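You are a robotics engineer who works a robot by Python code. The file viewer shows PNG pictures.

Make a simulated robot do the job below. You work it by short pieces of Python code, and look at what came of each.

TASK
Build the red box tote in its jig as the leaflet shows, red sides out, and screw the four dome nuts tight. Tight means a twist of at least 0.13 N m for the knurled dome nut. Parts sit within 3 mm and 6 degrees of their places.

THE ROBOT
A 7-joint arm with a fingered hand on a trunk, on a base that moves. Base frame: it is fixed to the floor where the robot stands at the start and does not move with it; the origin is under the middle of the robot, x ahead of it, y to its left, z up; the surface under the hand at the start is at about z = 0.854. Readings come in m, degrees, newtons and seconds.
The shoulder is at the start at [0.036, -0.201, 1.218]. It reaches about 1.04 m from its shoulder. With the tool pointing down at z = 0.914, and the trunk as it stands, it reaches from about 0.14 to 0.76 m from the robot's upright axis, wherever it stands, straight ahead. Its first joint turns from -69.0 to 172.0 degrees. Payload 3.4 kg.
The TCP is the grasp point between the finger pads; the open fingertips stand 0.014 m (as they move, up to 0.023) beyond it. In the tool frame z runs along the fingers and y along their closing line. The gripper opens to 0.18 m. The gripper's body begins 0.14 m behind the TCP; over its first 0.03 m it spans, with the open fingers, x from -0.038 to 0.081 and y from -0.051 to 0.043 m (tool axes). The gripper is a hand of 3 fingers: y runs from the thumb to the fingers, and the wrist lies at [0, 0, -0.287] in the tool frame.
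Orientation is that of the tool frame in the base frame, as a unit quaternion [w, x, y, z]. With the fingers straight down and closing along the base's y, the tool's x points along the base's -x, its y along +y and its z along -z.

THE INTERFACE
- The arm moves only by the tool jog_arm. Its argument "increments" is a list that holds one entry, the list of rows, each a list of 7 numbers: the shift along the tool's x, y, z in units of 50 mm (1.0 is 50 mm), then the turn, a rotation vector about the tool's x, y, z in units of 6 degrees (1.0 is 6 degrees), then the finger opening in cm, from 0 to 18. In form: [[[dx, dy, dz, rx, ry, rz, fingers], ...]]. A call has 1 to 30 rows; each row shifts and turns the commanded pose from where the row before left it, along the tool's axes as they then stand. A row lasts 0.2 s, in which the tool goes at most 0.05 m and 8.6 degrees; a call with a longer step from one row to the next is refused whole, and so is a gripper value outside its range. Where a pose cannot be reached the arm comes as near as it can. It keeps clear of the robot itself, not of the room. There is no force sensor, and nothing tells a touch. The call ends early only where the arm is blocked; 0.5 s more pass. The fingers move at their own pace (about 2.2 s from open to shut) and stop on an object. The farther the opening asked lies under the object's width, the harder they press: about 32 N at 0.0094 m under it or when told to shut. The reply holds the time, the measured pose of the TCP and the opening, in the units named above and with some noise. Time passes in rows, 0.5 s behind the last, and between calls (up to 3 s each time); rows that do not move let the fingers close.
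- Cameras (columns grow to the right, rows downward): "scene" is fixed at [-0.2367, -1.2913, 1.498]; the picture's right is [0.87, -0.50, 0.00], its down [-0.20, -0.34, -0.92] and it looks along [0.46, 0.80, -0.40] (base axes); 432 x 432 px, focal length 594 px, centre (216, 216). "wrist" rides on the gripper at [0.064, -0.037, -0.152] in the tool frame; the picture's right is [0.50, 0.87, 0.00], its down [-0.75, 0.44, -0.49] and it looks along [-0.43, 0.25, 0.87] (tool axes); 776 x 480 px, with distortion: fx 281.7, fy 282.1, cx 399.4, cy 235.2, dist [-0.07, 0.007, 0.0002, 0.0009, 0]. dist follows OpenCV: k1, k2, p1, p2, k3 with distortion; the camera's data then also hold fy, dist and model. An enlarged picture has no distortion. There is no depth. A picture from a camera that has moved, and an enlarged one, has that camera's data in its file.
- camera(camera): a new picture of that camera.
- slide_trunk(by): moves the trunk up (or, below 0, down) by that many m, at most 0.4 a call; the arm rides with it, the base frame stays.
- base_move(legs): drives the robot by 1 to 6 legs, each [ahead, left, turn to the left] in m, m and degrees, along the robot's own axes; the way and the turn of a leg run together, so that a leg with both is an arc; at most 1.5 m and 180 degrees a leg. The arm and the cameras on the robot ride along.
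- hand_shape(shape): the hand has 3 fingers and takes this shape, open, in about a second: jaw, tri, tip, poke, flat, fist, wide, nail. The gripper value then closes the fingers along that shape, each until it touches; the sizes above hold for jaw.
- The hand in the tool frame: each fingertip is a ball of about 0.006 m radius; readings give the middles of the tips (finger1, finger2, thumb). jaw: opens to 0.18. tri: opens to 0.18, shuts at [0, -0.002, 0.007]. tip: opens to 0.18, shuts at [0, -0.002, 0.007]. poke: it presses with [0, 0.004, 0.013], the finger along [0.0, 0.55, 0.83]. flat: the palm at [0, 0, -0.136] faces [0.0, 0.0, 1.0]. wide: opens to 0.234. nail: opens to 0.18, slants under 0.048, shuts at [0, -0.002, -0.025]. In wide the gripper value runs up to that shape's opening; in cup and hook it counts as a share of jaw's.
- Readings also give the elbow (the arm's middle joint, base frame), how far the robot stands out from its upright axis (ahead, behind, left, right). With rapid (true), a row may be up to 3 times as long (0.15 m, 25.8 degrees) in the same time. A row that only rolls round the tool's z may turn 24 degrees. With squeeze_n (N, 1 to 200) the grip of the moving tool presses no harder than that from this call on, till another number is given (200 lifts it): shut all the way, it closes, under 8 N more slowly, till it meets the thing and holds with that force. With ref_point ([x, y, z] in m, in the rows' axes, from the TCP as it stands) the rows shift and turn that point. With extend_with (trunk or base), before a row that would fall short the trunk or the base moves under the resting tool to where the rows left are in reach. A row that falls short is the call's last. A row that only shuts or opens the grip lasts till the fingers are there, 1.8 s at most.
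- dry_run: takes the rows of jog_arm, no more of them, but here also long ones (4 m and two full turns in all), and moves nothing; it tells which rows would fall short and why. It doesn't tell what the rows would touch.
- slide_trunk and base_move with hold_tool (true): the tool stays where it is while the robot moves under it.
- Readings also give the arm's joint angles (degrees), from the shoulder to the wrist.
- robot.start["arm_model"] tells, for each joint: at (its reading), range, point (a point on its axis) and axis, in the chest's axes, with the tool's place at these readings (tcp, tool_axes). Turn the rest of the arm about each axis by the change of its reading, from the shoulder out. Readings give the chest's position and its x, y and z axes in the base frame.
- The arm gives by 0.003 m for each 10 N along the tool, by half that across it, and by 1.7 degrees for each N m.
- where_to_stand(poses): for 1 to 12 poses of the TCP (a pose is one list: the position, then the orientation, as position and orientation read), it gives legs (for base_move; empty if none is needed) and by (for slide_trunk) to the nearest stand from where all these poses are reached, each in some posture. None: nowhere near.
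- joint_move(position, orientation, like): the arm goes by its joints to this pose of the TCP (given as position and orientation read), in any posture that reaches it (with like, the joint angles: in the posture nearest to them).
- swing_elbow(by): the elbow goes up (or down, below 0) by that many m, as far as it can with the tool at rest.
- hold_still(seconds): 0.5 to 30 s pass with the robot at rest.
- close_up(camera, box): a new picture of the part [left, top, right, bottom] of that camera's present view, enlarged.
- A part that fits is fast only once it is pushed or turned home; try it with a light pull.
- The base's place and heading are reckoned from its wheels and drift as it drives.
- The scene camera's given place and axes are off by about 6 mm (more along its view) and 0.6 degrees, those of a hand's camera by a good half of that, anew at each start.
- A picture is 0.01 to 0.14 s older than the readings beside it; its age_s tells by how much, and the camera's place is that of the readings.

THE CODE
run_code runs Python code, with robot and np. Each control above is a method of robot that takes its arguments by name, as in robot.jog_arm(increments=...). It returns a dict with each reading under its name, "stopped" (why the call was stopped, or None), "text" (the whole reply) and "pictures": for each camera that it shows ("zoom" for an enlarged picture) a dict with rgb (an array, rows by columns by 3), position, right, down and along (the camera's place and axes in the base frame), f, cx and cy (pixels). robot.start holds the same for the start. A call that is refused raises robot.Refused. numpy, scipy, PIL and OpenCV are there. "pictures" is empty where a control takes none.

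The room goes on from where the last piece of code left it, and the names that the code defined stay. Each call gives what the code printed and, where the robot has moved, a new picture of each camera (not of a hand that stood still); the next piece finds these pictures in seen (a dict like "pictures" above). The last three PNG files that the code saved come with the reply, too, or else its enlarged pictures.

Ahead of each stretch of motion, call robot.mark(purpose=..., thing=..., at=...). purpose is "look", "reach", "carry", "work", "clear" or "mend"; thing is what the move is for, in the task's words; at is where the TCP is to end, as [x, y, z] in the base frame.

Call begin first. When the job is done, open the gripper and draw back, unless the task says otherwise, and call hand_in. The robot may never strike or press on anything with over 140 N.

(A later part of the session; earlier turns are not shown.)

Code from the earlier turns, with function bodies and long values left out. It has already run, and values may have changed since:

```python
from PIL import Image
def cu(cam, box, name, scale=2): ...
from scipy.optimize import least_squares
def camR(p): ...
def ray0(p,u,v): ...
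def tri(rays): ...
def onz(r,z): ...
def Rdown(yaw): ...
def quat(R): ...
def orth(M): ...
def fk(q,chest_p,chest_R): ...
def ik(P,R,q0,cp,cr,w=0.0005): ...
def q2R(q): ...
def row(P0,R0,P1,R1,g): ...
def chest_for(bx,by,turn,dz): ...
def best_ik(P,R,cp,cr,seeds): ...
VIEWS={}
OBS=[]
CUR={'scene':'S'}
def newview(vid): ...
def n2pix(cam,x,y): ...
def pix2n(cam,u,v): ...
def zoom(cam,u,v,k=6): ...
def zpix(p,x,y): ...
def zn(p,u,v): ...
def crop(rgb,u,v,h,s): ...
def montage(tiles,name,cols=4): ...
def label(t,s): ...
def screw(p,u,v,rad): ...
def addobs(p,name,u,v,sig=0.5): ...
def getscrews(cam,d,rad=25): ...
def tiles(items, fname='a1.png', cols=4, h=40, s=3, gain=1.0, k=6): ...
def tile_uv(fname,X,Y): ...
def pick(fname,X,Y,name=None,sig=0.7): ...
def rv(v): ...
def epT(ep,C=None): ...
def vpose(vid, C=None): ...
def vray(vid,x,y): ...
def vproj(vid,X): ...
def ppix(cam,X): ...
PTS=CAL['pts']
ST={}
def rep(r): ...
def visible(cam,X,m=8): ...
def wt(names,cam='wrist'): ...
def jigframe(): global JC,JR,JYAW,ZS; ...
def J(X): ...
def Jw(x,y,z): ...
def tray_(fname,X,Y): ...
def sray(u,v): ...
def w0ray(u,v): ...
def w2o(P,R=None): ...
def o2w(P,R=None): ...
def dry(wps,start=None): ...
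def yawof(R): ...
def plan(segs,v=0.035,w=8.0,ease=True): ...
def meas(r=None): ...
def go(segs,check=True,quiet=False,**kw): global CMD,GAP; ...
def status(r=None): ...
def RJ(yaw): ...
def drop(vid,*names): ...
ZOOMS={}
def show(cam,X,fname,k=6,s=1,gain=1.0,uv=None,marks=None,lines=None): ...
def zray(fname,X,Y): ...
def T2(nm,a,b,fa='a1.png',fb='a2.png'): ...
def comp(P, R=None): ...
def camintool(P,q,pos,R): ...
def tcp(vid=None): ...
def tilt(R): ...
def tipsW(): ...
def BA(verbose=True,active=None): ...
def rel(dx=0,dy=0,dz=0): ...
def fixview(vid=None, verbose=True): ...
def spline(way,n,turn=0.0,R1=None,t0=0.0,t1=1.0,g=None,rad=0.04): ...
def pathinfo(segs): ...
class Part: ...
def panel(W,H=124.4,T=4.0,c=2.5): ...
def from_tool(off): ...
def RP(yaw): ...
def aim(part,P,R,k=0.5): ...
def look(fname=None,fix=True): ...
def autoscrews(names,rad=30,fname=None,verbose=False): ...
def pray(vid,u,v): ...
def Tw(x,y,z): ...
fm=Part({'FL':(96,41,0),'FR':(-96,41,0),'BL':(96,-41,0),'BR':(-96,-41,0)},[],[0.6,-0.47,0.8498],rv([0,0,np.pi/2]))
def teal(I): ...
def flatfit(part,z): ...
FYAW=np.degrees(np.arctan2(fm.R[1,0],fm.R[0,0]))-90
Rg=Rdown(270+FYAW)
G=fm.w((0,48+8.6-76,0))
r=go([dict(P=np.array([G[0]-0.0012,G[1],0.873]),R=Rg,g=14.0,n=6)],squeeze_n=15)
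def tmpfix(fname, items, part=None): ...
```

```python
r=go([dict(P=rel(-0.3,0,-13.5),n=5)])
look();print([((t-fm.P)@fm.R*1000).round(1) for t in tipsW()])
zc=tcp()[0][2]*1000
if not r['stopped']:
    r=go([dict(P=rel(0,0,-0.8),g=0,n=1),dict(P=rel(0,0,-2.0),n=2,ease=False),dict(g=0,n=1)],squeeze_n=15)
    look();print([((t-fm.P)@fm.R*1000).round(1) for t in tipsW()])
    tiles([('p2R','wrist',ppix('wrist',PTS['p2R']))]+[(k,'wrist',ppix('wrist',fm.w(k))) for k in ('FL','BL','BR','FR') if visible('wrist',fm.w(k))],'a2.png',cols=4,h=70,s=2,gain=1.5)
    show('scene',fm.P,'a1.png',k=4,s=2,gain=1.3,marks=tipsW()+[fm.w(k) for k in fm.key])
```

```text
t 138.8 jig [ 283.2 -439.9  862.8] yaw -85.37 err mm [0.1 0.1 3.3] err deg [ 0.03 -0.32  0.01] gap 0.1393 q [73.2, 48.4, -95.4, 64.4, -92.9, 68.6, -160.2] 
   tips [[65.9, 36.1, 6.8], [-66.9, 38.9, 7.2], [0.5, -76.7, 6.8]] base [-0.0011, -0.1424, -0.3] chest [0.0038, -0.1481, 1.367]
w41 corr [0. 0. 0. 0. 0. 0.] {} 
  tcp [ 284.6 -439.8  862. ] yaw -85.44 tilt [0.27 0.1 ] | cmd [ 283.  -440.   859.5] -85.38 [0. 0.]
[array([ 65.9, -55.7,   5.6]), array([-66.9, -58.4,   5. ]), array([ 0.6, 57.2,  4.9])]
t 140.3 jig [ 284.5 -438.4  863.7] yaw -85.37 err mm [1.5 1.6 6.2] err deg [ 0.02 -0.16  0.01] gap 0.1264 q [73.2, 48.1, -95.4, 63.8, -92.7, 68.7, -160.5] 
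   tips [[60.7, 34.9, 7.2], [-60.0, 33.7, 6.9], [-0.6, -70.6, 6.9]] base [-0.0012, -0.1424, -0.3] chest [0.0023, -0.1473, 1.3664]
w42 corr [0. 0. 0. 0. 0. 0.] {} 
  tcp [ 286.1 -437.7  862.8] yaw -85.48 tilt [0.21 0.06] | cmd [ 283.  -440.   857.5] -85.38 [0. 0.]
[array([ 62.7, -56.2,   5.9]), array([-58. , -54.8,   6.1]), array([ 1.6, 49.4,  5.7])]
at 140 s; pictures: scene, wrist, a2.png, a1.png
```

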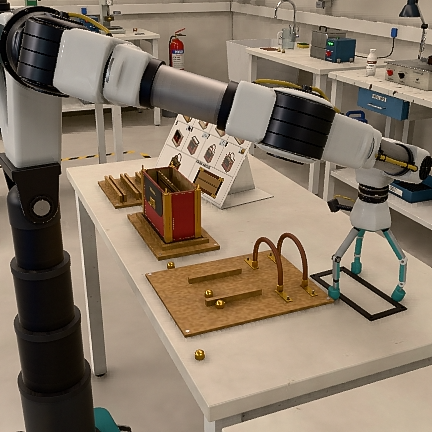

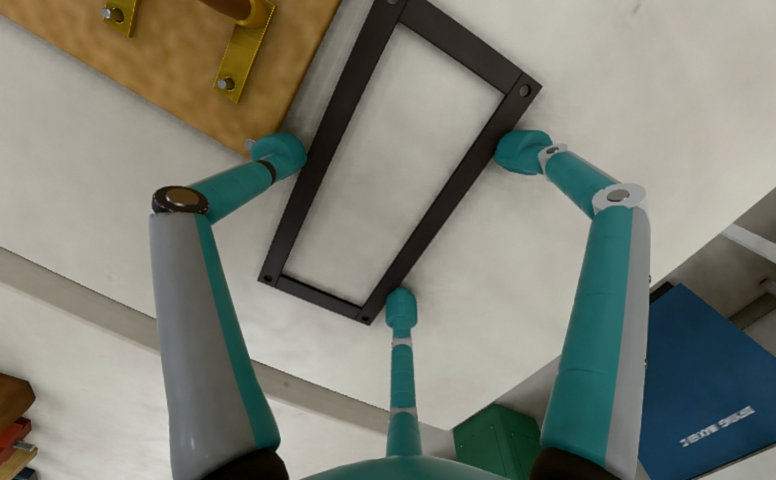

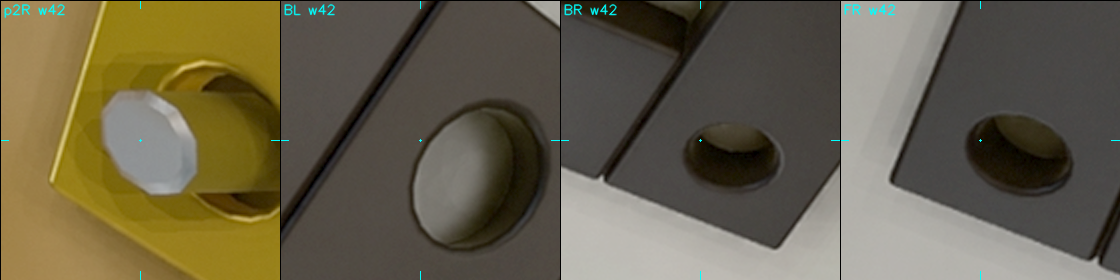

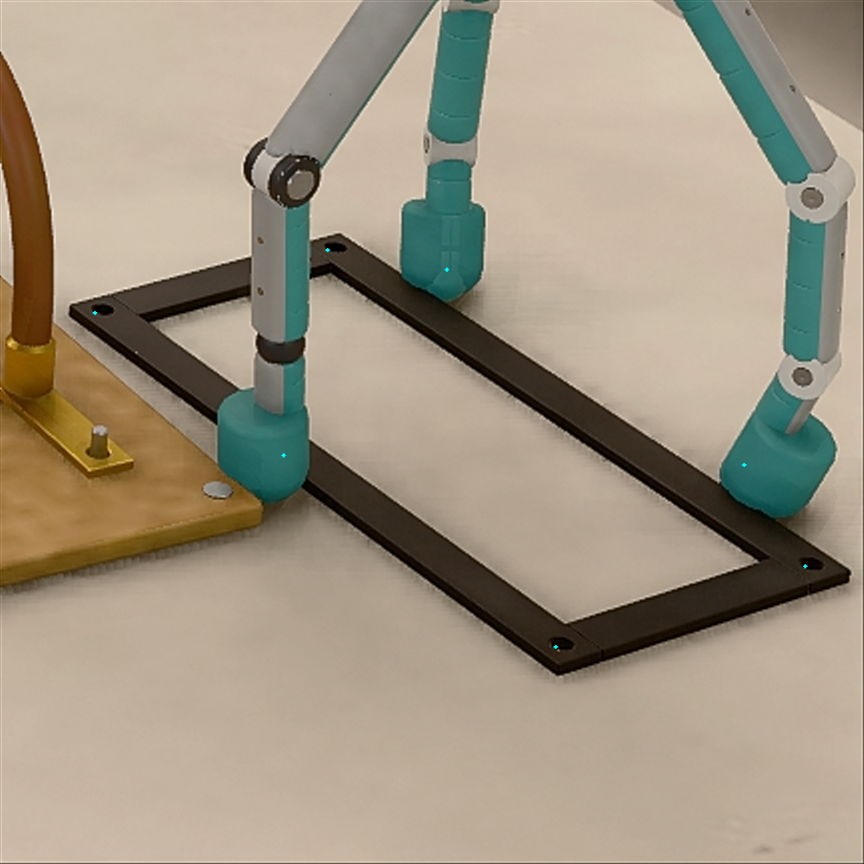

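```python
fm.obs=[]
pick('a2.png',146,142,'p2R',1.2);fixview()
for xy,k in [((481,174),'BL'),((732,157),'BR'),((1019,155),'FR')]: fm.pick('a2.png',*xy,k,1.5)
for xy,k in [((103,310),'FL'),((336,247),'BL'),((562,643),'FR'),((812,564),'BR')]: fm.pickz('a1.png',*xy,k,0.7)
flatfit(fm,0.8499);fm.attach()
robot.mark(purpose='carry',thing='top frame',at=w2o(Tw(19,0,1010)).tolist())
r=go([dict(P=rel(0,0,6),n=3,ease=False),dict(P=rel(0,0,17),n=3,ease=False)])
look();fm.follow();fm.info()
show('scene',fm.P,'a1.png',k=4,s=2,gain=1.3,marks=tipsW()+[fm.w(k) for k in fm.key])
```

```text
w42 corr [-0.19 -0.01  0.1  -0.    0.   -0.  ] {'p2R': [-0.0, -0.0]} 
  tcp [ 285.9 -437.7  862.9] yaw -85.48 tilt [0.21 0.06] | cmd [ 283.  -440.   857.5] -85.38 [0. 0.]
res [-1.9  1.3  1.1 -1.8  1.3 -1.8  0.2 -0.7  0.2 -0.  -0.2  0.  -0.1 -0.5] moved [ 2.9006  0.1461 -0.2652]
 part at [ 268.  -440.9  849.9] yaw 94.35 tiltY 0.00 tiltX -0.00 {'FL': [219.9, -348.3, 849.9], 'FR': [234.5, -539.7, 849.9], 'BL': [301.6, -342.1, 849.9], 'BR': [316.2, -533.5, 849.9]}
t 142.1 jig [ 283.5 -441.6  873.5] yaw -85.37 err mm [ 0.5 -1.6 -1. ] err deg [-0.07 -0.09  0.01] gap 0.114 q [74.2, 49.1, -95.3, 65.8, -93.1, 69.8, -159.6] 
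   tips [[57.4, 32.8, 7.1], [-41.6, 23.9, 7.1], [-0.6, -70.6, 6.9]] base [-0.0011, -0.1424, -0.3] chest [0.0043, -0.1481, 1.368]
w43 corr [0. 0. 0. 0. 0. 0.] {} 
  tcp [ 284.2 -439.3  873.5] yaw -85.41 tilt [ 0.14 -0.1 ] | cmd [ 283.  -440.   874.5] -85.38 [0. 0.]
 part at [ 266.3 -442.6  860.6] yaw 94.43 tiltY 0.07 tiltX -0.16 {'FL': [218.0, -350.0, 860.3], 'FR': [232.8, -541.4, 860.9], 'BL': [299.7, -343.7, 860.2], 'BR': [314.6, -535.1, 860.8]}
at 143 s; pictures: scene, wrist, a1.png
```

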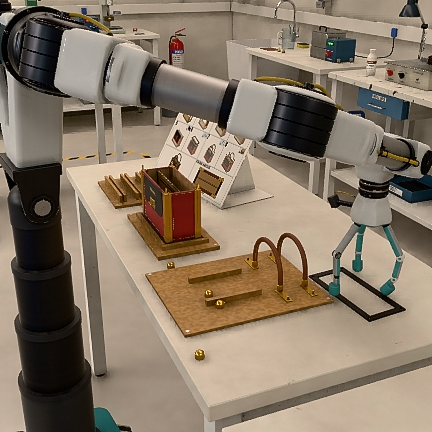

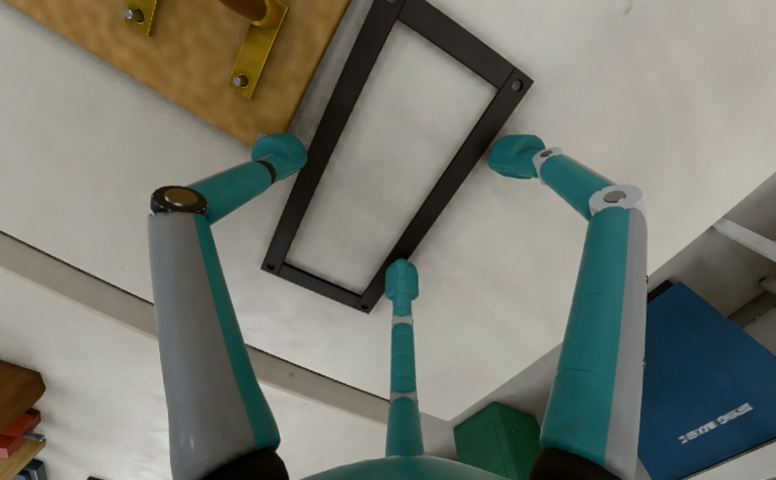

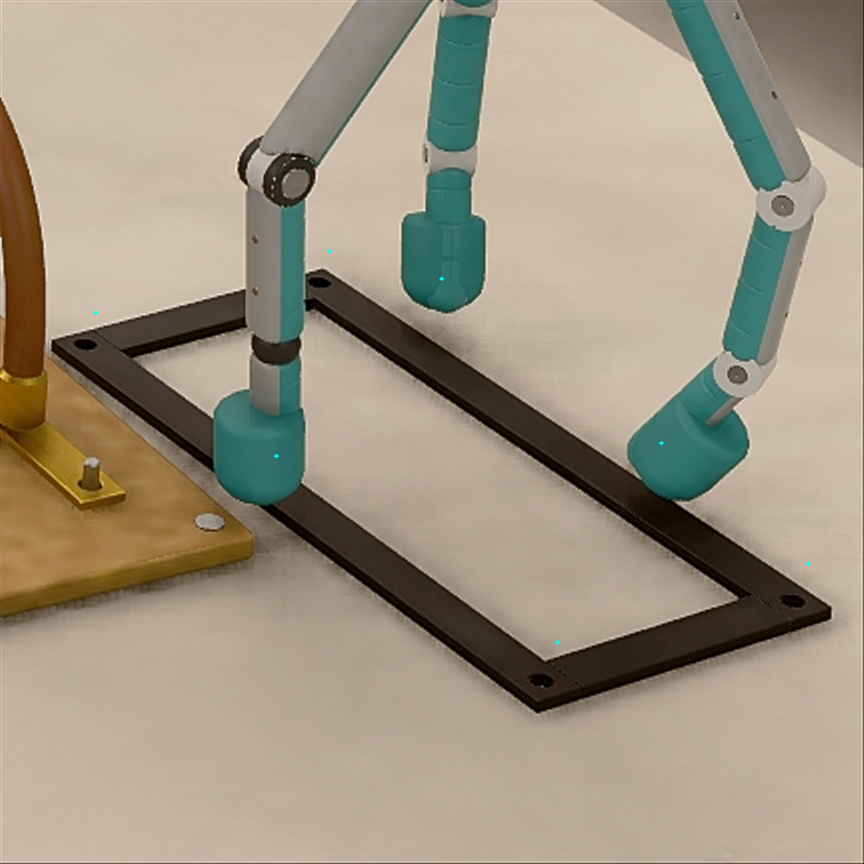

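```python
ZT=0.8468
p=zoom('scene',330,385,k=2.2);ZOOMS['a1.png']=(p,2);Image.fromarray(p['rgb']).resize((864,864),Image.LANCZOS).save('a1.png')
show('wrist',None,'a2.png',k=1.6,s=1.5,gain=1.1,uv=(240,330))
Image.fromarray(VIEWS['w33']['rgb']).resize((1164,720),Image.LANCZOS).save('a3.png')
```

```text
at 145 s; pictures: a1.png, a2.png, a3.png
```

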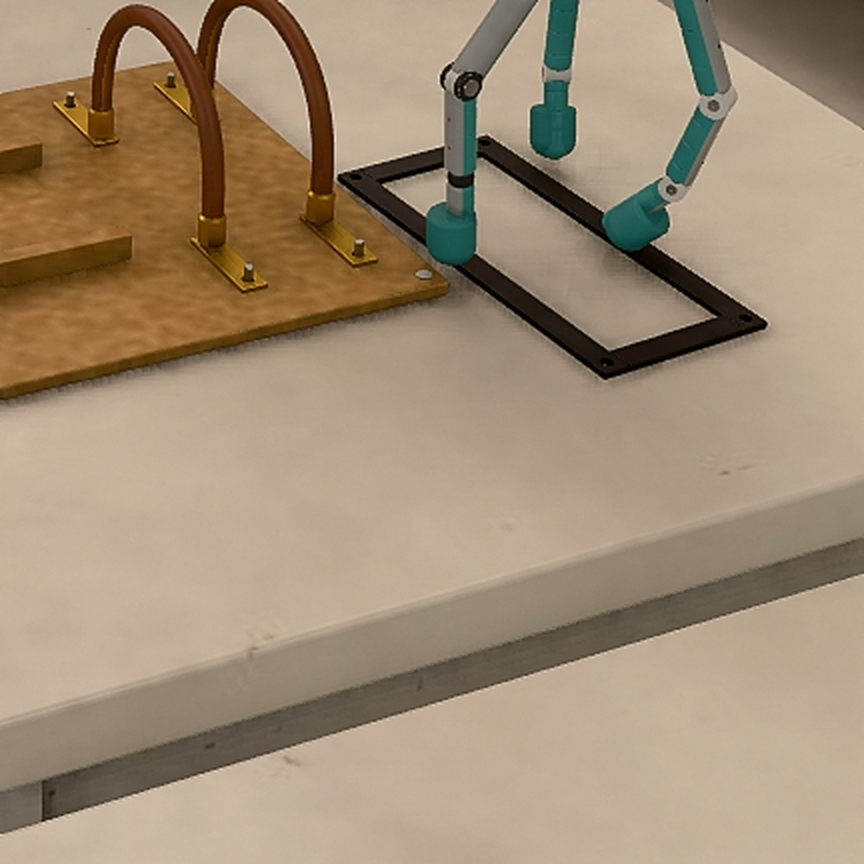

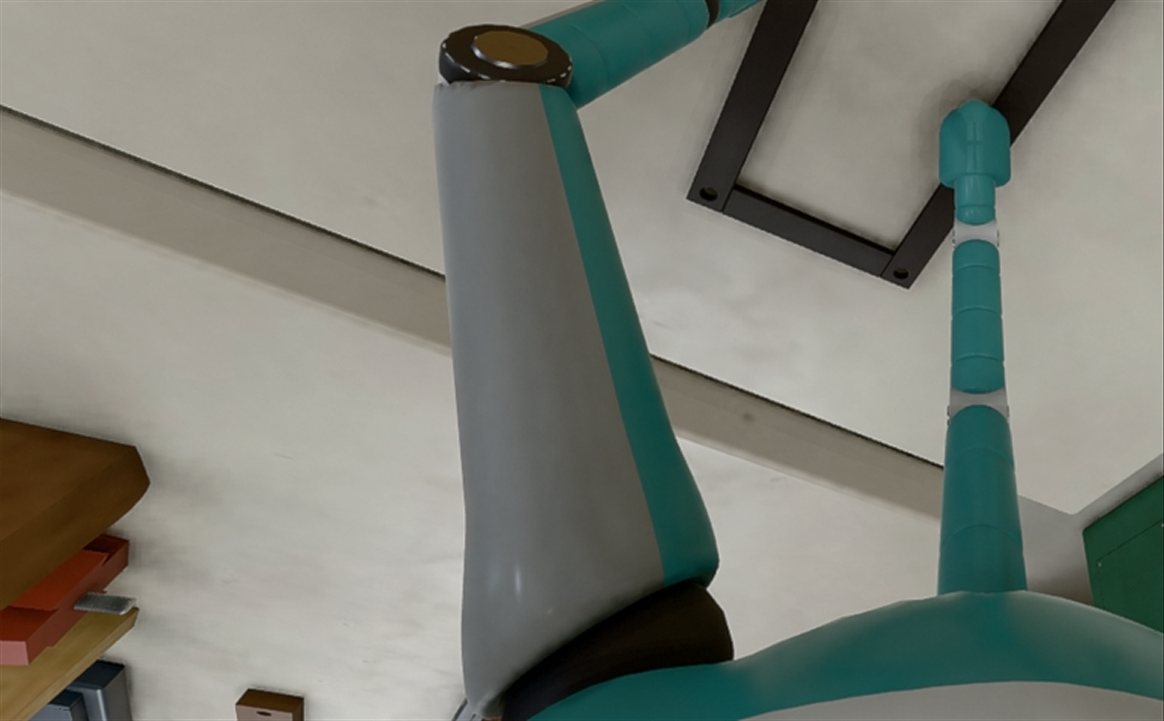

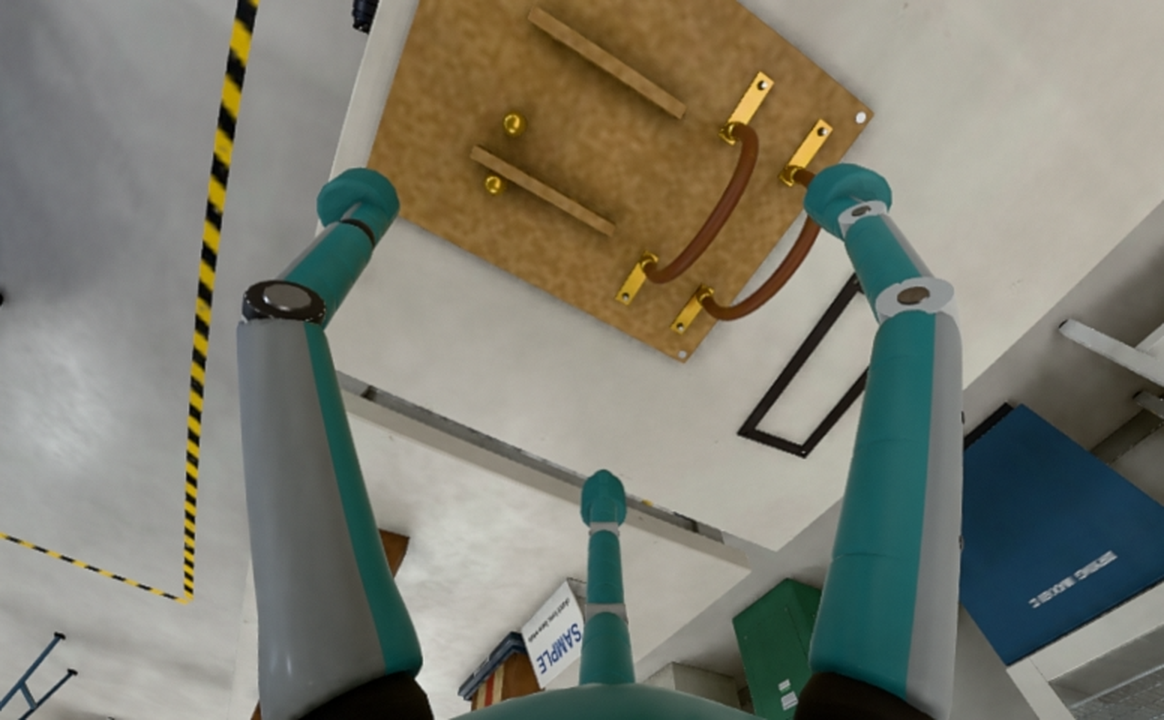

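```python
newview(CUR['wrist'])
def plane(r1,r2): 
    n=np.cross(r1[1],r2[1]);n/=np.linalg.norm(n);return n,n@r1[0]
def line3(ra,rb,rc,rd):
    n,d=plane(rc,rd);out=[]
    for o,v in (ra,rb): out.append(J(o+v*(d-n@o)/(n@v)).round(1))
    return out
print('own edge',line3(zray('a1.png',0,722),zray('a1.png',860,478),zray('a2.png',0,105),zray('a2.png',940,465)))
print('own edge on z',[J(onz(zray('a2.png',*a),ZT)).round(1) for a in [(0,105),(440,275),(940,465),(1075,514)]])
print('other edge',line3(zray('a1.png',0,832),zray('a1.png',860,573),zray('a2.png',0,190),zray('a2.png',938,520)))
print('far edge',[J(onz(pray('w33',a/1.5,b/1.5),ZT)).round(1) for a,b in [(1160,222),(970,385),(780,549)]])
print('front edge',[J(onz(pray('w33',a/1.5,b/1.5),ZT)).round(1) for a,b in [(382,0),(330,170)]])
```

```text
own edge [array([-117.7, -648.9,  845.1]), array([ 279.7, -649.4,  844.9])]
own edge on z [array([   7.9, -646.5,  846.8]), array([ 151. , -647.5,  846.8]), array([ 403. , -646.7,  846.8]), array([ 496.8, -644.4,  846.8])]
other edge [array([-140.4, -699.1,  843.8]), array([ 236.2, -699.6,  844. ])]
far edge [array([ 515.2, -103.3,  846.8]), array([ 497.6, -325.3,  846.8]), array([ 497.1, -639.8,  846.8])]
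front edge [array([-156.1, -321.3,  846.8]), array([-158.6, -454.1,  846.8])]
at 147 s; pictures: none, as the robot has not moved
```

```python
Xs=onz(zray('a1.png',292,761),ZT);Xo=onz(zray('a1.png',735,470),ZT);print(J(Xs),J(Xo))
print('things on the other table',[J(onz(zray('a2.png',*a),ZT)).round() for a in [(137,447),(150,485),(130,545),(270,692)]],[J(onz(pray('w33',a/1.5,b/1.5),ZT)).round() for a,b in [(570,578),(520,633),(408,537)]])
tiles([('other','scene',ppix('scene',Xs)),('other','wrist',ppix('wrist',Xs)),('own','scene',ppix('scene',Xo)),('own','wrist',ppix('wrist',Xo))],'a1.png',cols=2,h=110,s=2)
M=np.array(Image.open('a1.png')).astype(float)
for i in range(2):
    for j in range(2):
        t=M[i*440:(i+1)*440,j*440:(j+1)*440];t[:]=np.clip((t-np.median(t,axis=(0,1)))*5+150,0,255)
Image.fromarray(M.astype(np.uint8)).save('a1.png')
```

```text
[ -30.2792 -709.9302  846.8   ] [ 232.7243 -626.6104  846.8   ]
things on the other table [array([  41., -870.,  847.]), array([  45., -910.,  847.]), array([  33., -998.,  847.]), array([  119., -1227.,   847.])] [array([ 272., -840.,  847.]), array([  273., -1021.,   847.]), array([  38., -871.,  847.])]
at 149 s; pictures: a1.png
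```

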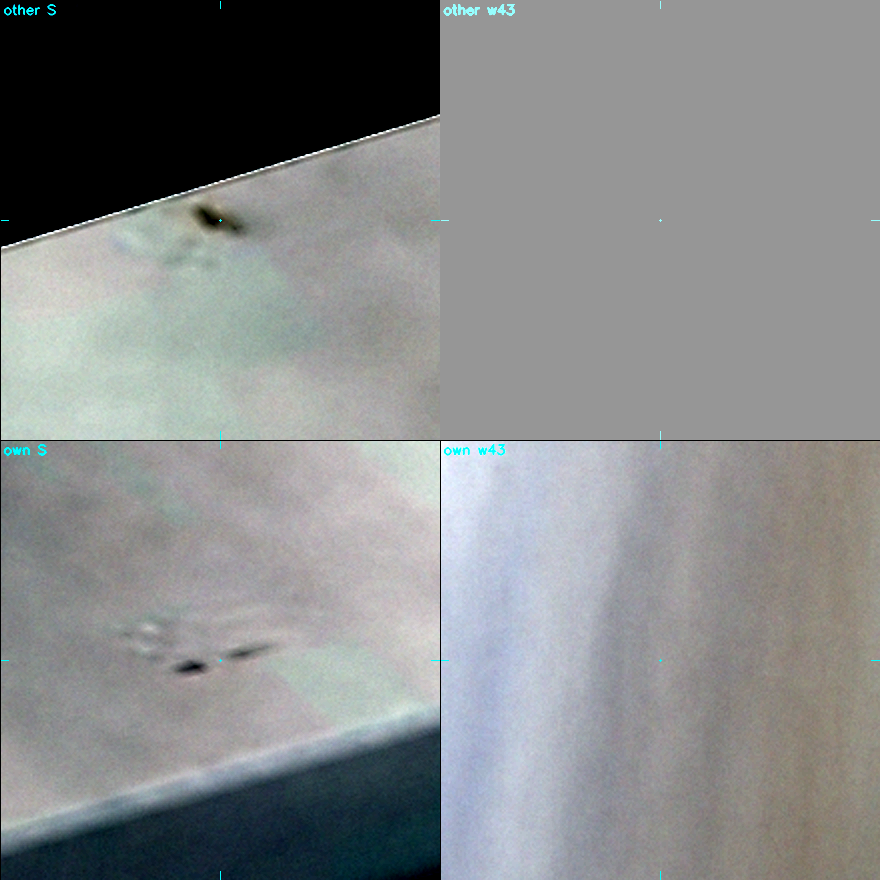

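```python
fm.P=Jw(266.5,-441.5,849.9);fm.R=RP(94.4);fm.obs=[]
robot.mark(purpose='mend',thing='top frame',at=w2o(Jw(266,-302,864)).tolist())
segs=spline([rel(0,20,22),Jw(266,-302,895),Jw(266,-302,868)],16,turn=-214.6,R1=RJ(60),t0=0.05,t1=0.85,rad=0.02,g=6.8);pathinfo(segs)
r=go(segs,rapid=True,squeeze_n=200)
look()
print([J(t).round(1) for t in tipsW()])
fm.tiles([(k,'scene') for k in fm.key]+[(k,'wrist') for k in fm.key if visible('wrist',fm.w(k))],'a1.png',cols=3,h=55,sc=3,gain=1.6)
```

```text
rows 16 max step 12.864091852904282 max turn 16.767046127687532
[([283, -438, 876], -89), ([283, -434, 881], -106), ([283, -427, 888], -122), ([282, -416, 894], -139), ([281, -403, 896], -156), ([279, -390, 896], -173), ([277, -378, 896], 171), ([275, -365, 896], 154), ([273, -352, 896], 137), ([271, -339, 895], 120), ([270, -327, 895], 104), ([268, -314, 894], 87), ([266, -304, 886], 70), ([266, -302, 877], 60), ([266, -302, 871], 60), ([266, -302, 868], 60)]
t 153.2 jig [ 265.2 -301.5  867.9] yaw 60.0 err mm [-0.8  0.5 -0.1] err deg [0.19 0.13 0.  ] gap 0.0673 q [72.7, 38.0, -92.6, 69.2, -98.5, 72.7, 70.0] 
   tips [[35.4, 20.0, 7.0], [-34.6, 20.0, 6.9], [0.3, -39.8, 8.1]] base [-0.0011, -0.1424, -0.3] chest [0.0048, -0.1475, 1.3662]
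w44 corr [ 1.68 -0.32  0.17 -0.   -0.03  0.03] {'tBL': [-0.3, 0.1], 'jFR': [0.2, -0.2]} 
  tcp [ 267.6 -302.   867.2] yaw 60.03 tilt [-0.16  0.08] | cmd [ 266. -302.  868.] 60.0 [0. 0.]
[array([ 232.6, -322.7,  860.2]), array([ 267.5, -262. ,  860.3]), array([ 301.9, -322.1,  858.9])]
at 153 s; pictures: scene, wrist, a1.png
```

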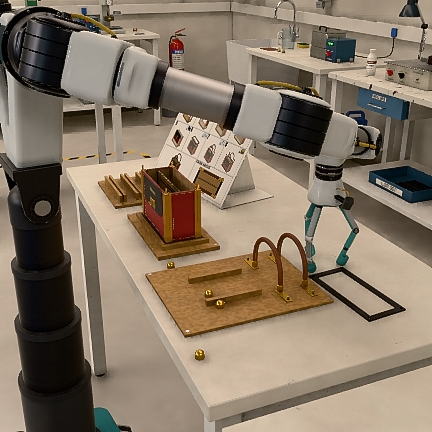

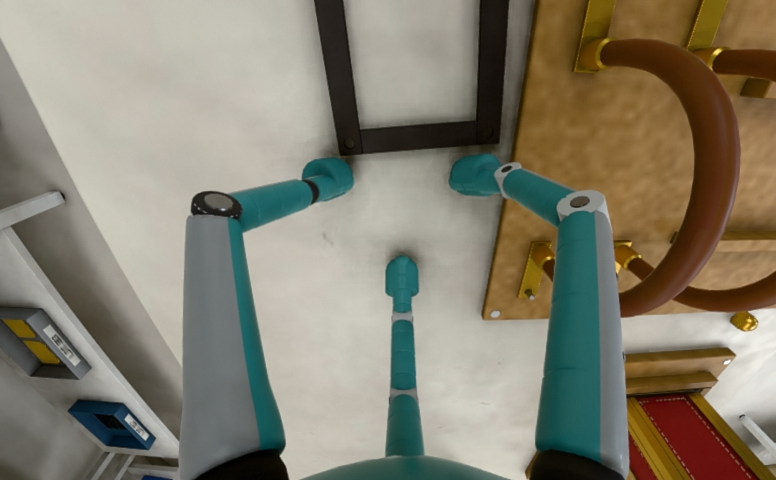

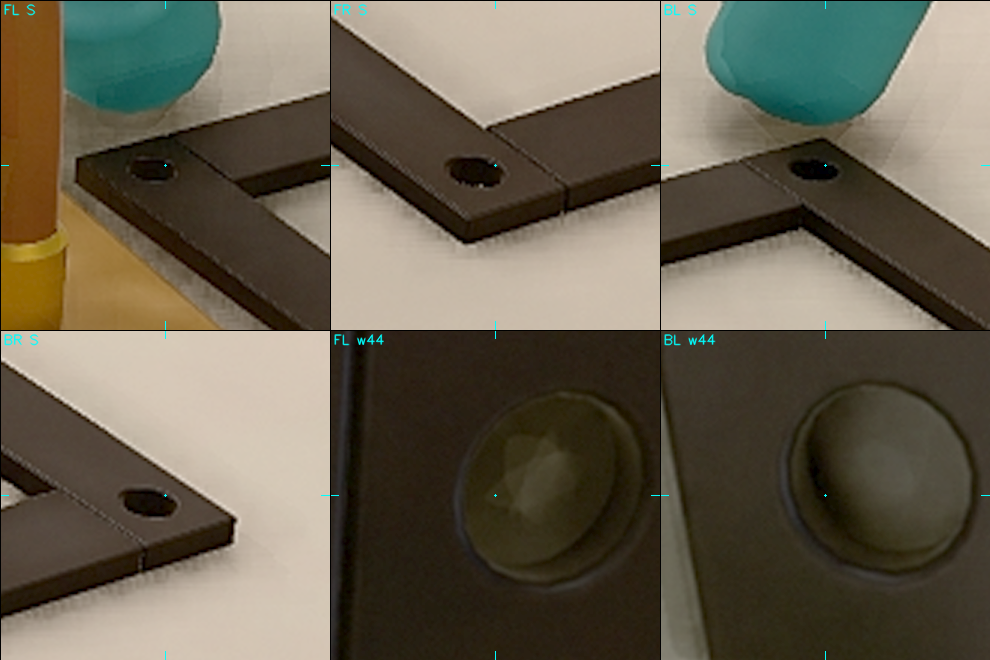

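```python
robot.mark(purpose='work',thing='top frame',at=w2o(Jw(260,-554,863.5)).tolist())
r=go([dict(P=Jw(259.5,-310,863.8),n=2,ease=False),dict(P=Jw(259.5,-476,864.2),v=0.012)])
look()
print([J(t).round(1) for t in tipsW()])
fm.P=Jw(262,-604,849.9);fm.R=RP(90);fm.obs=[]
show('scene',Jw(260,-600,860),'a1.png',k=3.5,s=2,gain=1.3,marks=[fm.w(k) for k in fm.key])
```

```text
t 157.8 jig [ 258.6 -474.8  864.6] yaw 60.0 err mm [-0.9  1.2  0.4] err deg [0.1  0.06 0.  ] gap 0.0676 q [71.0, 54.4, -92.2, 69.6, -94.7, 69.4, 53.5] 
   tips [[34.8, 20.7, 6.5], [-34.6, 20.0, 6.9], [0.5, -41.0, 6.3]] base [-0.0011, -0.1424, -0.3] chest [0.0037, -0.1484, 1.3656]
w45 corr [ 1.33 -0.43  0.21 -0.02  0.02  0.11] {'tFL': [0.5, -0.3], 'tBL': [-0.4, -0.2], 'tBR': [-0.1, 0.2]} 
  tcp [ 260.3 -474.3  863.4] yaw 59.98 tilt [-0.07  0.03] | cmd [ 259.5 -476.   864.2] 60.0 [0. 0.]
[array([ 225., -494.,  857.]), array([ 260.3, -434.3,  856.6]), array([ 295.6, -495.2,  857.1])]
at 158 s; pictures: scene, wrist, a1.png
```

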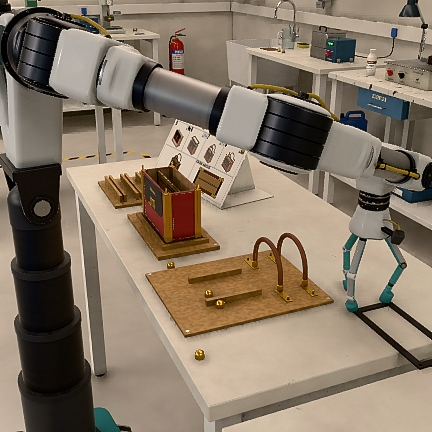

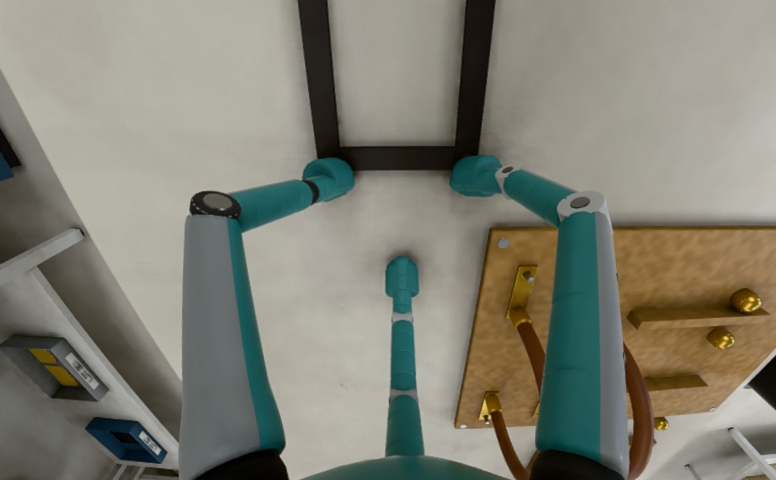

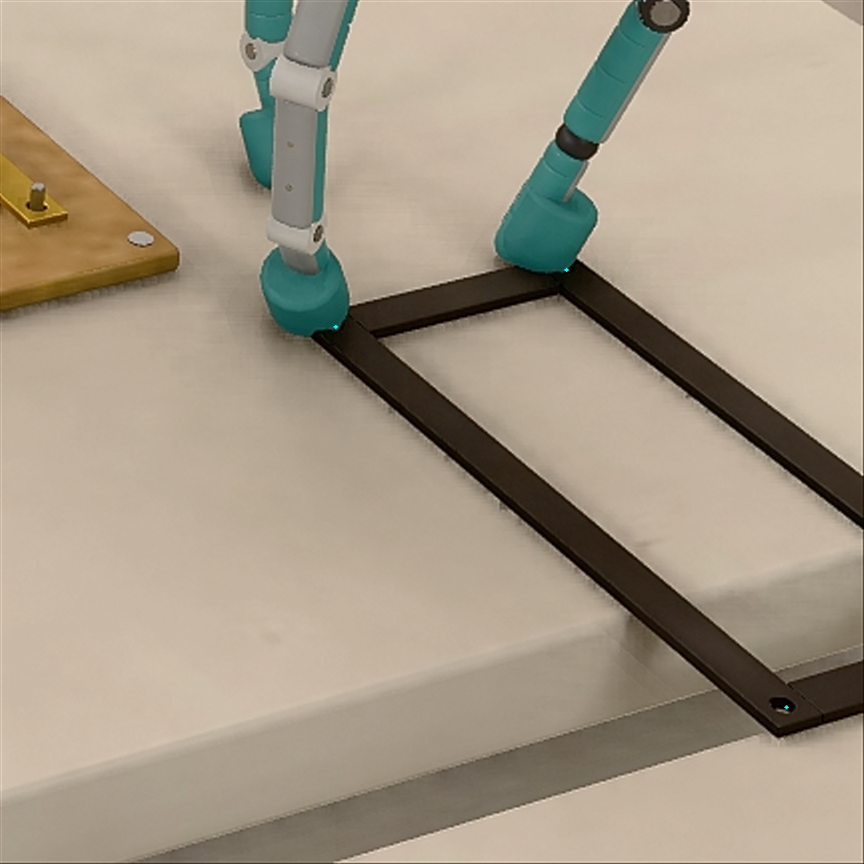

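```python
X,e=tri([pray('w23',325,427),pray('w33',380,385)]);print('card corner',J(X).round(),e)
r=go([dict(P=rel(0,-34.5,0),v=0.009)])
look()
print([J(t).round(1) for t in tipsW()])
show('scene',Jw(260,-620,860),'a1.png',k=3.5,s=2,gain=1.3,marks=[Jw(x,-649,846.8) for x in (150,200,250)])
show('wrist',None,'a2.png',k=3,s=1.5,gain=1.5,uv=(400,110))
```

```text
card corner [ 256. -809.  866.] [0.001207048951200259, 0.0012070489512003735]
t 159.4 jig [ 257.6 -509.5  863.8] yaw 59.85 err mm [-1.9  1.  -0.4] err deg [ 0.    0.   -0.15] gap 0.067 q [70.3, 56.8, -91.6, 67.8, -93.7, 69.0, 49.1] 
   tips [[34.9, 19.9, 6.9], [-34.6, 20.0, 6.9], [0.5, -41.0, 6.3]] base [-0.0011, -0.1424, -0.3] chest [0.0036, -0.1486, 1.3656]
w46 corr [ 0.28 -0.22 -0.25  0.04 -0.03  0.02] {'tFL': [-0.3, -0.4], 'tBL': [0.1, -0.0], 'tBR': [-0.1, -0.0], 'jFR': [0.3, 0.5]} 
  tcp [ 260.4 -509.4  863.3] yaw 59.99 tilt [-0.01  0.01] | cmd [ 259.5 -510.5  864.2] 60.0 [0. 0.]
[array([ 225.7, -529.7,  856.4]), array([ 260.4, -469.4,  856.4]), array([ 295.7, -530.3,  856.9])]
at 160 s; pictures: scene, wrist, a1.png, a2.png
```

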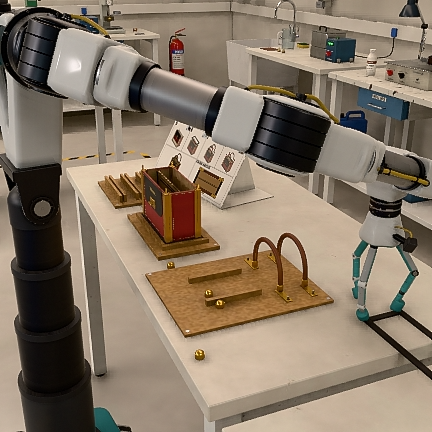

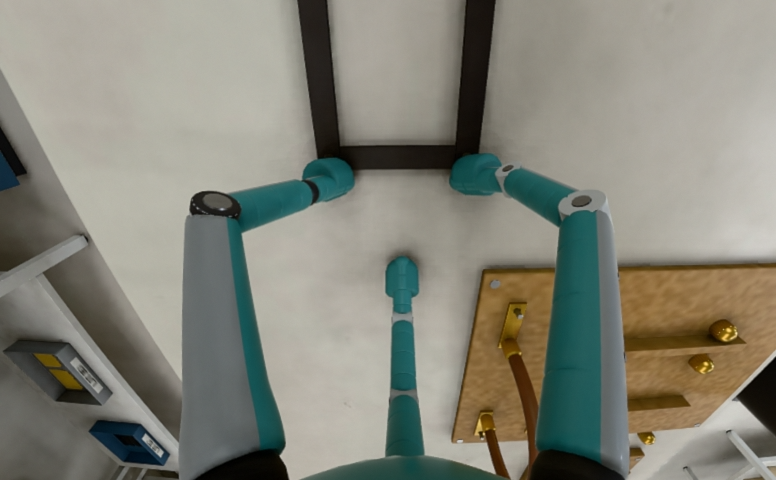

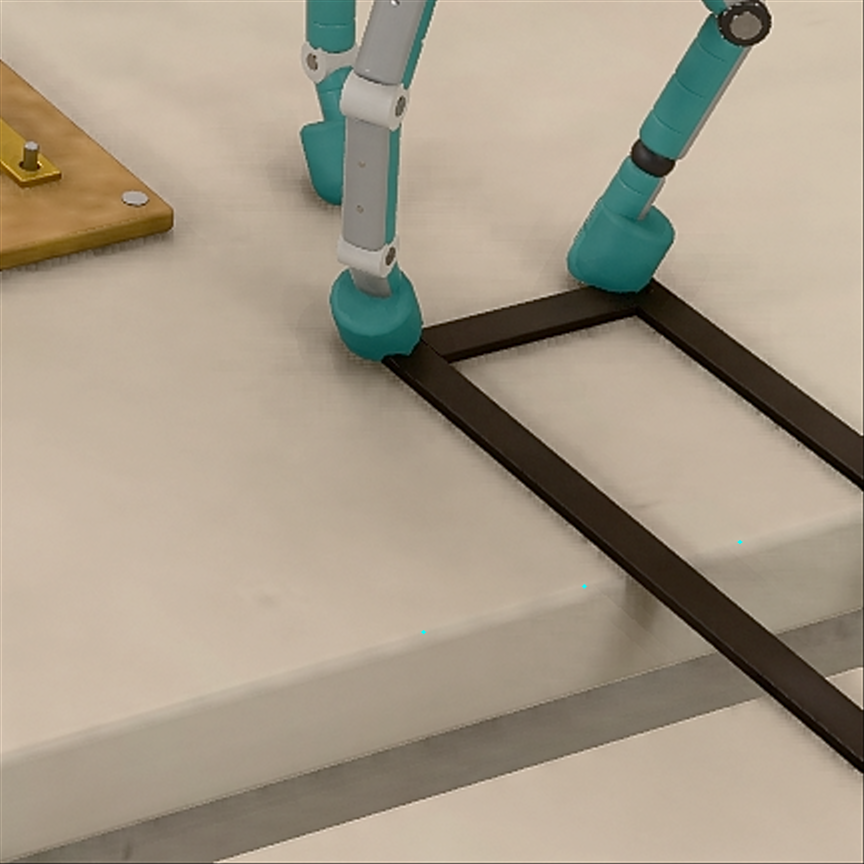

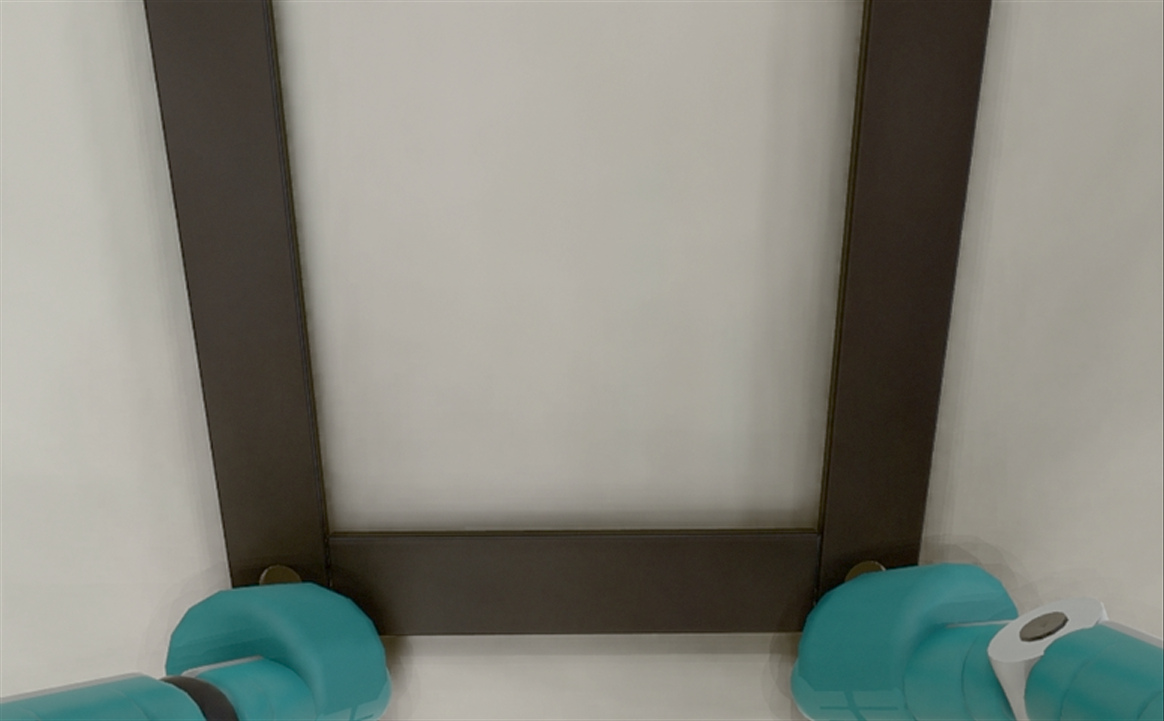

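```python
E={k:J(onz(zray('a2.png',*a),0.8499)) for k,a in dict(l0=(145,0),l1=(232,585),r0=(992,0),r1=(920,565),t0=(390,635),t1=(800,632)).items()}
for k in E: print(k,E[k].round(1))
m0=(E['l0']+E['r0'])/2;m1=(E['l1']+E['r1'])/2;dirv=(m0-m1)[:2];dirv/=np.linalg.norm(dirv);print('dir',dirv)
tm=(E['t0']+E['t1'])/2;s=((tm-m1)[:2]@dirv);c=m1[:2]+dirv*(s+103);print('centre',c)
fyaw=np.degrees(np.arctan2(-dirv[1],-dirv[0]));fm.P=Jw(c[0],c[1],849.9);fm.R=RP(fyaw);fm.info()
def tipmodel(r,z=9.5):  # ball centres in the tool frame as my calibration sees them (z 2.5 mm beyond the reading)
    return np.array([[r*0.866,r*0.5,z],[-r*0.866,r*0.5,z],[0,-r,z]])/1000
TILT=7.5
Rg=rv(JR@np.array([np.radians(-TILT),0,0]))@RJ(120+fyaw-90)
def tipsat(P,R,r): return np.array([J(P+R@t) for t in tipmodel(r)]).round(1)
mid=(Rg@tipmodel(62)[1]+Rg@tipmodel(62)[2])/2
xline=c[0]+dirv[0]*(-658.5-c[1])/dirv[1]
PG=Jw(xline,-658.5,847.3)-mid
print('TCP',J(PG));print('open',tipsat(PG,Rg,67));print('touch',tipsat(PG,Rg,62));print('stop finger',tipsat(PG,Rg,45)[0],tipsat(PG,Rg,55)[0])
```

```text
l0 [ 310.  -608.4  849.9]
l1 [ 310.  -543.   849.9]
r0 [ 214.6 -607.8  849.9]
r1 [ 214.3 -545.1  849.9]
t0 [ 288.6 -535.8  849.9]
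t1 [ 230.2 -535.8  849.9]
dir [ 0.0017 -1.    ]
centre [ 262.3407 -638.8091]
 part at [ 262.3 -638.8  849.9] yaw 90.10 tiltY 0.00 tiltX -0.00 {'FL': [221.2, -542.9, 849.9], 'FR': [221.5, -734.9, 849.9], 'BL': [303.2, -542.7, 849.9], 'BR': [303.5, -734.7, 849.9]}
TCP [ 262.4284 -687.9941  860.7649]
open [[ 262.5 -755.7  860.1]
 [ 204.3 -656.1  847. ]
 [ 320.4 -655.9  847. ]]
touch [[ 262.5 -750.7  859.4]
 [ 208.7 -658.6  847.3]
 [ 316.1 -658.4  847.3]]
stop finger [ 262.5 -733.8  857.2] [ 262.5 -743.8  858.5]
at 160 s; pictures: none, as the robot has not moved
```

```python
xline=c[0];PG=Jw(xline,-661,847.3)-mid
robot.mark(purpose='reach',thing='top frame',at=w2o(PG).tolist())
E0=JR@np.array([0.001,0.001,-0.001])
segs=spline([rel(0,6,28),PG-E0+[0,0,0.034],PG-E0+[0,0,0.013]],16,turn=60,R1=Rg,t0=0.15,t1=0.85,rad=0.025,g=lambda i:6.8 if i<2 else 12.3);pathinfo(segs)
r=go(segs)
look()
fm.tiles([(k,'wrist') for k in fm.key if visible('wrist',fm.w(k))]+[('FL','scene'),('BL','scene')],'a2.png',cols=3,h=80,sc=2,gain=1.6)
show('scene',Jw(260,-620,860),'a1.png',k=3.5,s=2,gain=1.3,marks=tipsW())
```

```text
rows 16 max step 16.861099954737295 max turn 5.407611275447804
[([259, -510, 867], 60), ([260, -509, 876], 60), ([260, -513, 887], 63), ([260, -528, 893], 69), ([260, -545, 893], 74), ([260, -562, 893], 79), ([260, -579, 894], 85), ([260, -596, 894], 90), ([261, -613, 894], 95), ([261, -630, 895], 101), ([261, -646, 895], 106), ([261, -663, 895], 112), ([261, -680, 894], 117), ([261, -690, 886], 120), ([261, -691, 878], 120), ([261, -691, 875], 120)]
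t 163.2 jig [ 260.2 -692.2  874.5] yaw 120.43 err mm [-1.2 -0.8 -0.3] err deg [-0.3   0.02  0.1 ] gap 0.1234 q [70.2, 62.4, -91.7, 54.2, -94.6, 68.7, -28.7] 
   tips [[59.7, 32.8, 7.6], [-58.1, 33.5, 7.1], [0.2, -67.7, 7.3]] base [-0.0012, -0.1424, -0.3] chest [0.0038, -0.1508, 1.3692]
w47 corr [0. 0. 0. 0. 0. 0.] {} 
  tcp [ 260.8 -692.6  872.6] yaw 120.51 tilt [ 0.09 -7.68] | cmd [ 261.4 -691.5  874.8] 120.31 [-0.   -7.48]
at 163 s; pictures: scene, wrist, a2.png, a1.png
```

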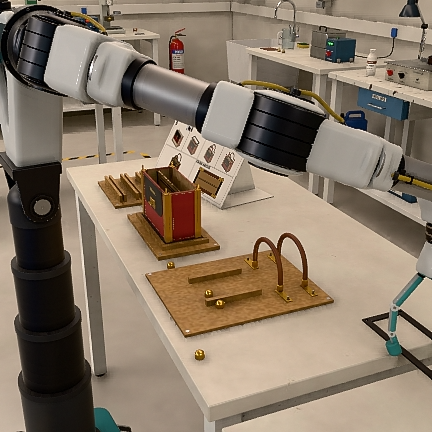

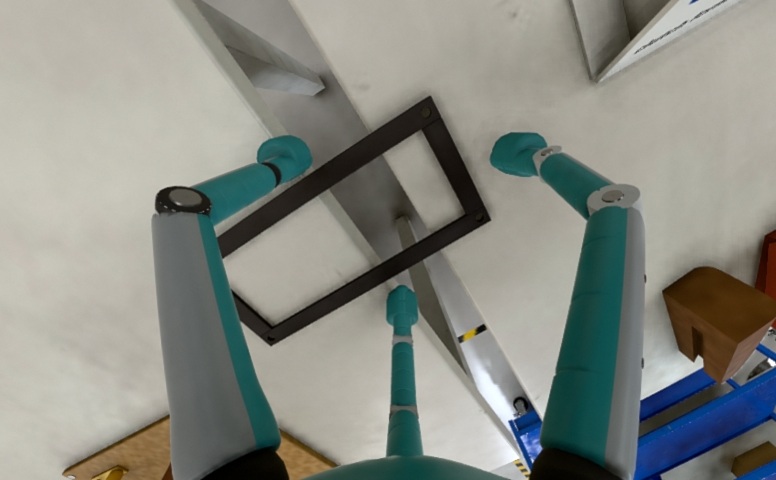

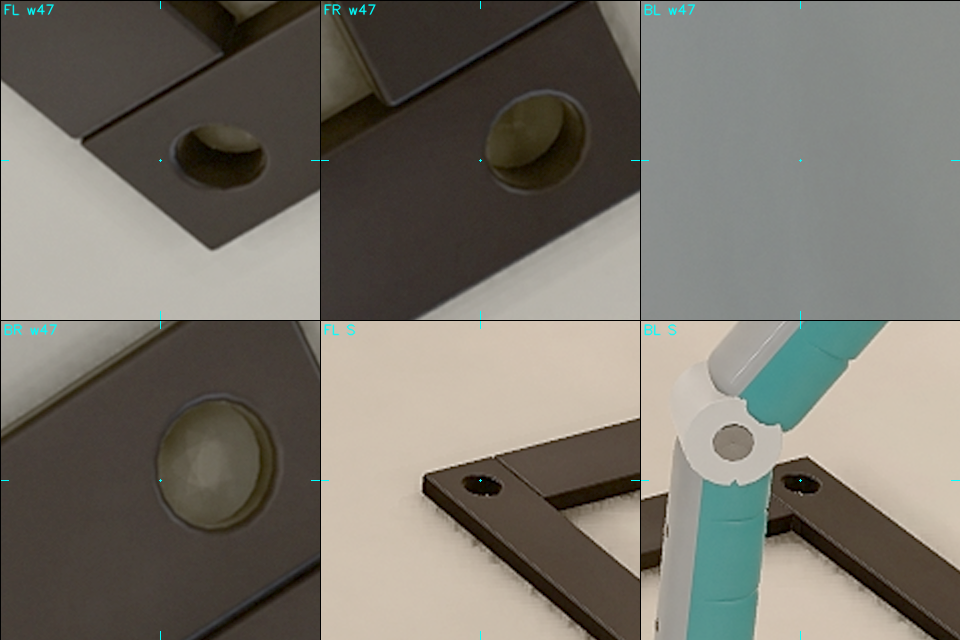

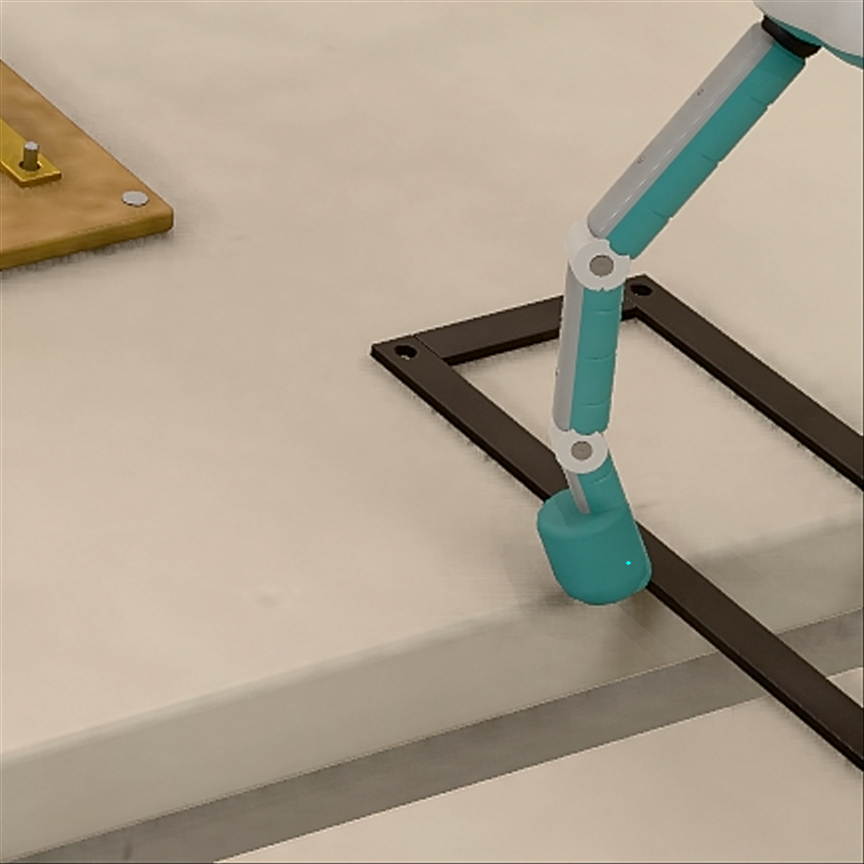

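```python
fm.obs=[]
fm.pick('a2.png',482,485,'FL',0.6);fm.pick('a2.png',801,484,'BL',0.6)
for o in fm.obs: print(o[1],J(onz(vray('S',o[2],o[3]),0.8499)).round(1))
tmpfix('a2.png',[(220,156,'FL'),(538,141,'FR'),(219,463,'BR')],fm)
def balls():
    Pm,Rm=tcp();return [Pm+Rm@(np.array(t)+[0,0,0.0023]) for t in ST['last']['fingertips']]
print([J(t).round(1) for t in balls()])
show('wrist',Jw(330,-660,847),'a1.png',k=3,s=1.3,marks=[Jw(x,-649,846.8) for x in (330,345,360,375)]+balls())
```

```text
FL [ 220.6 -544.2  849.9]
BL [ 302.5 -543.8  849.9]
w47 corr [ 1.36  2.8   0.01  0.01 -0.03 -0.31] {'tmpFL': [-1.1, -0.9], 'tmpFR': [-0.2, 0.6], 'tmpBR': [0.5, 0.1]} 
  tcp [ 261.9 -689.2  872.6] yaw 120.2 tilt [ 0.08 -7.67] | cmd [ 261.4 -691.5  874.8] 120.31 [-0.   -7.48]
[array([ 263.3, -758.1,  871.9]), array([ 203.9, -657.2,  858.7]), array([ 320.7, -657.2,  858.7])]
at 163 s; pictures: a1.png
```

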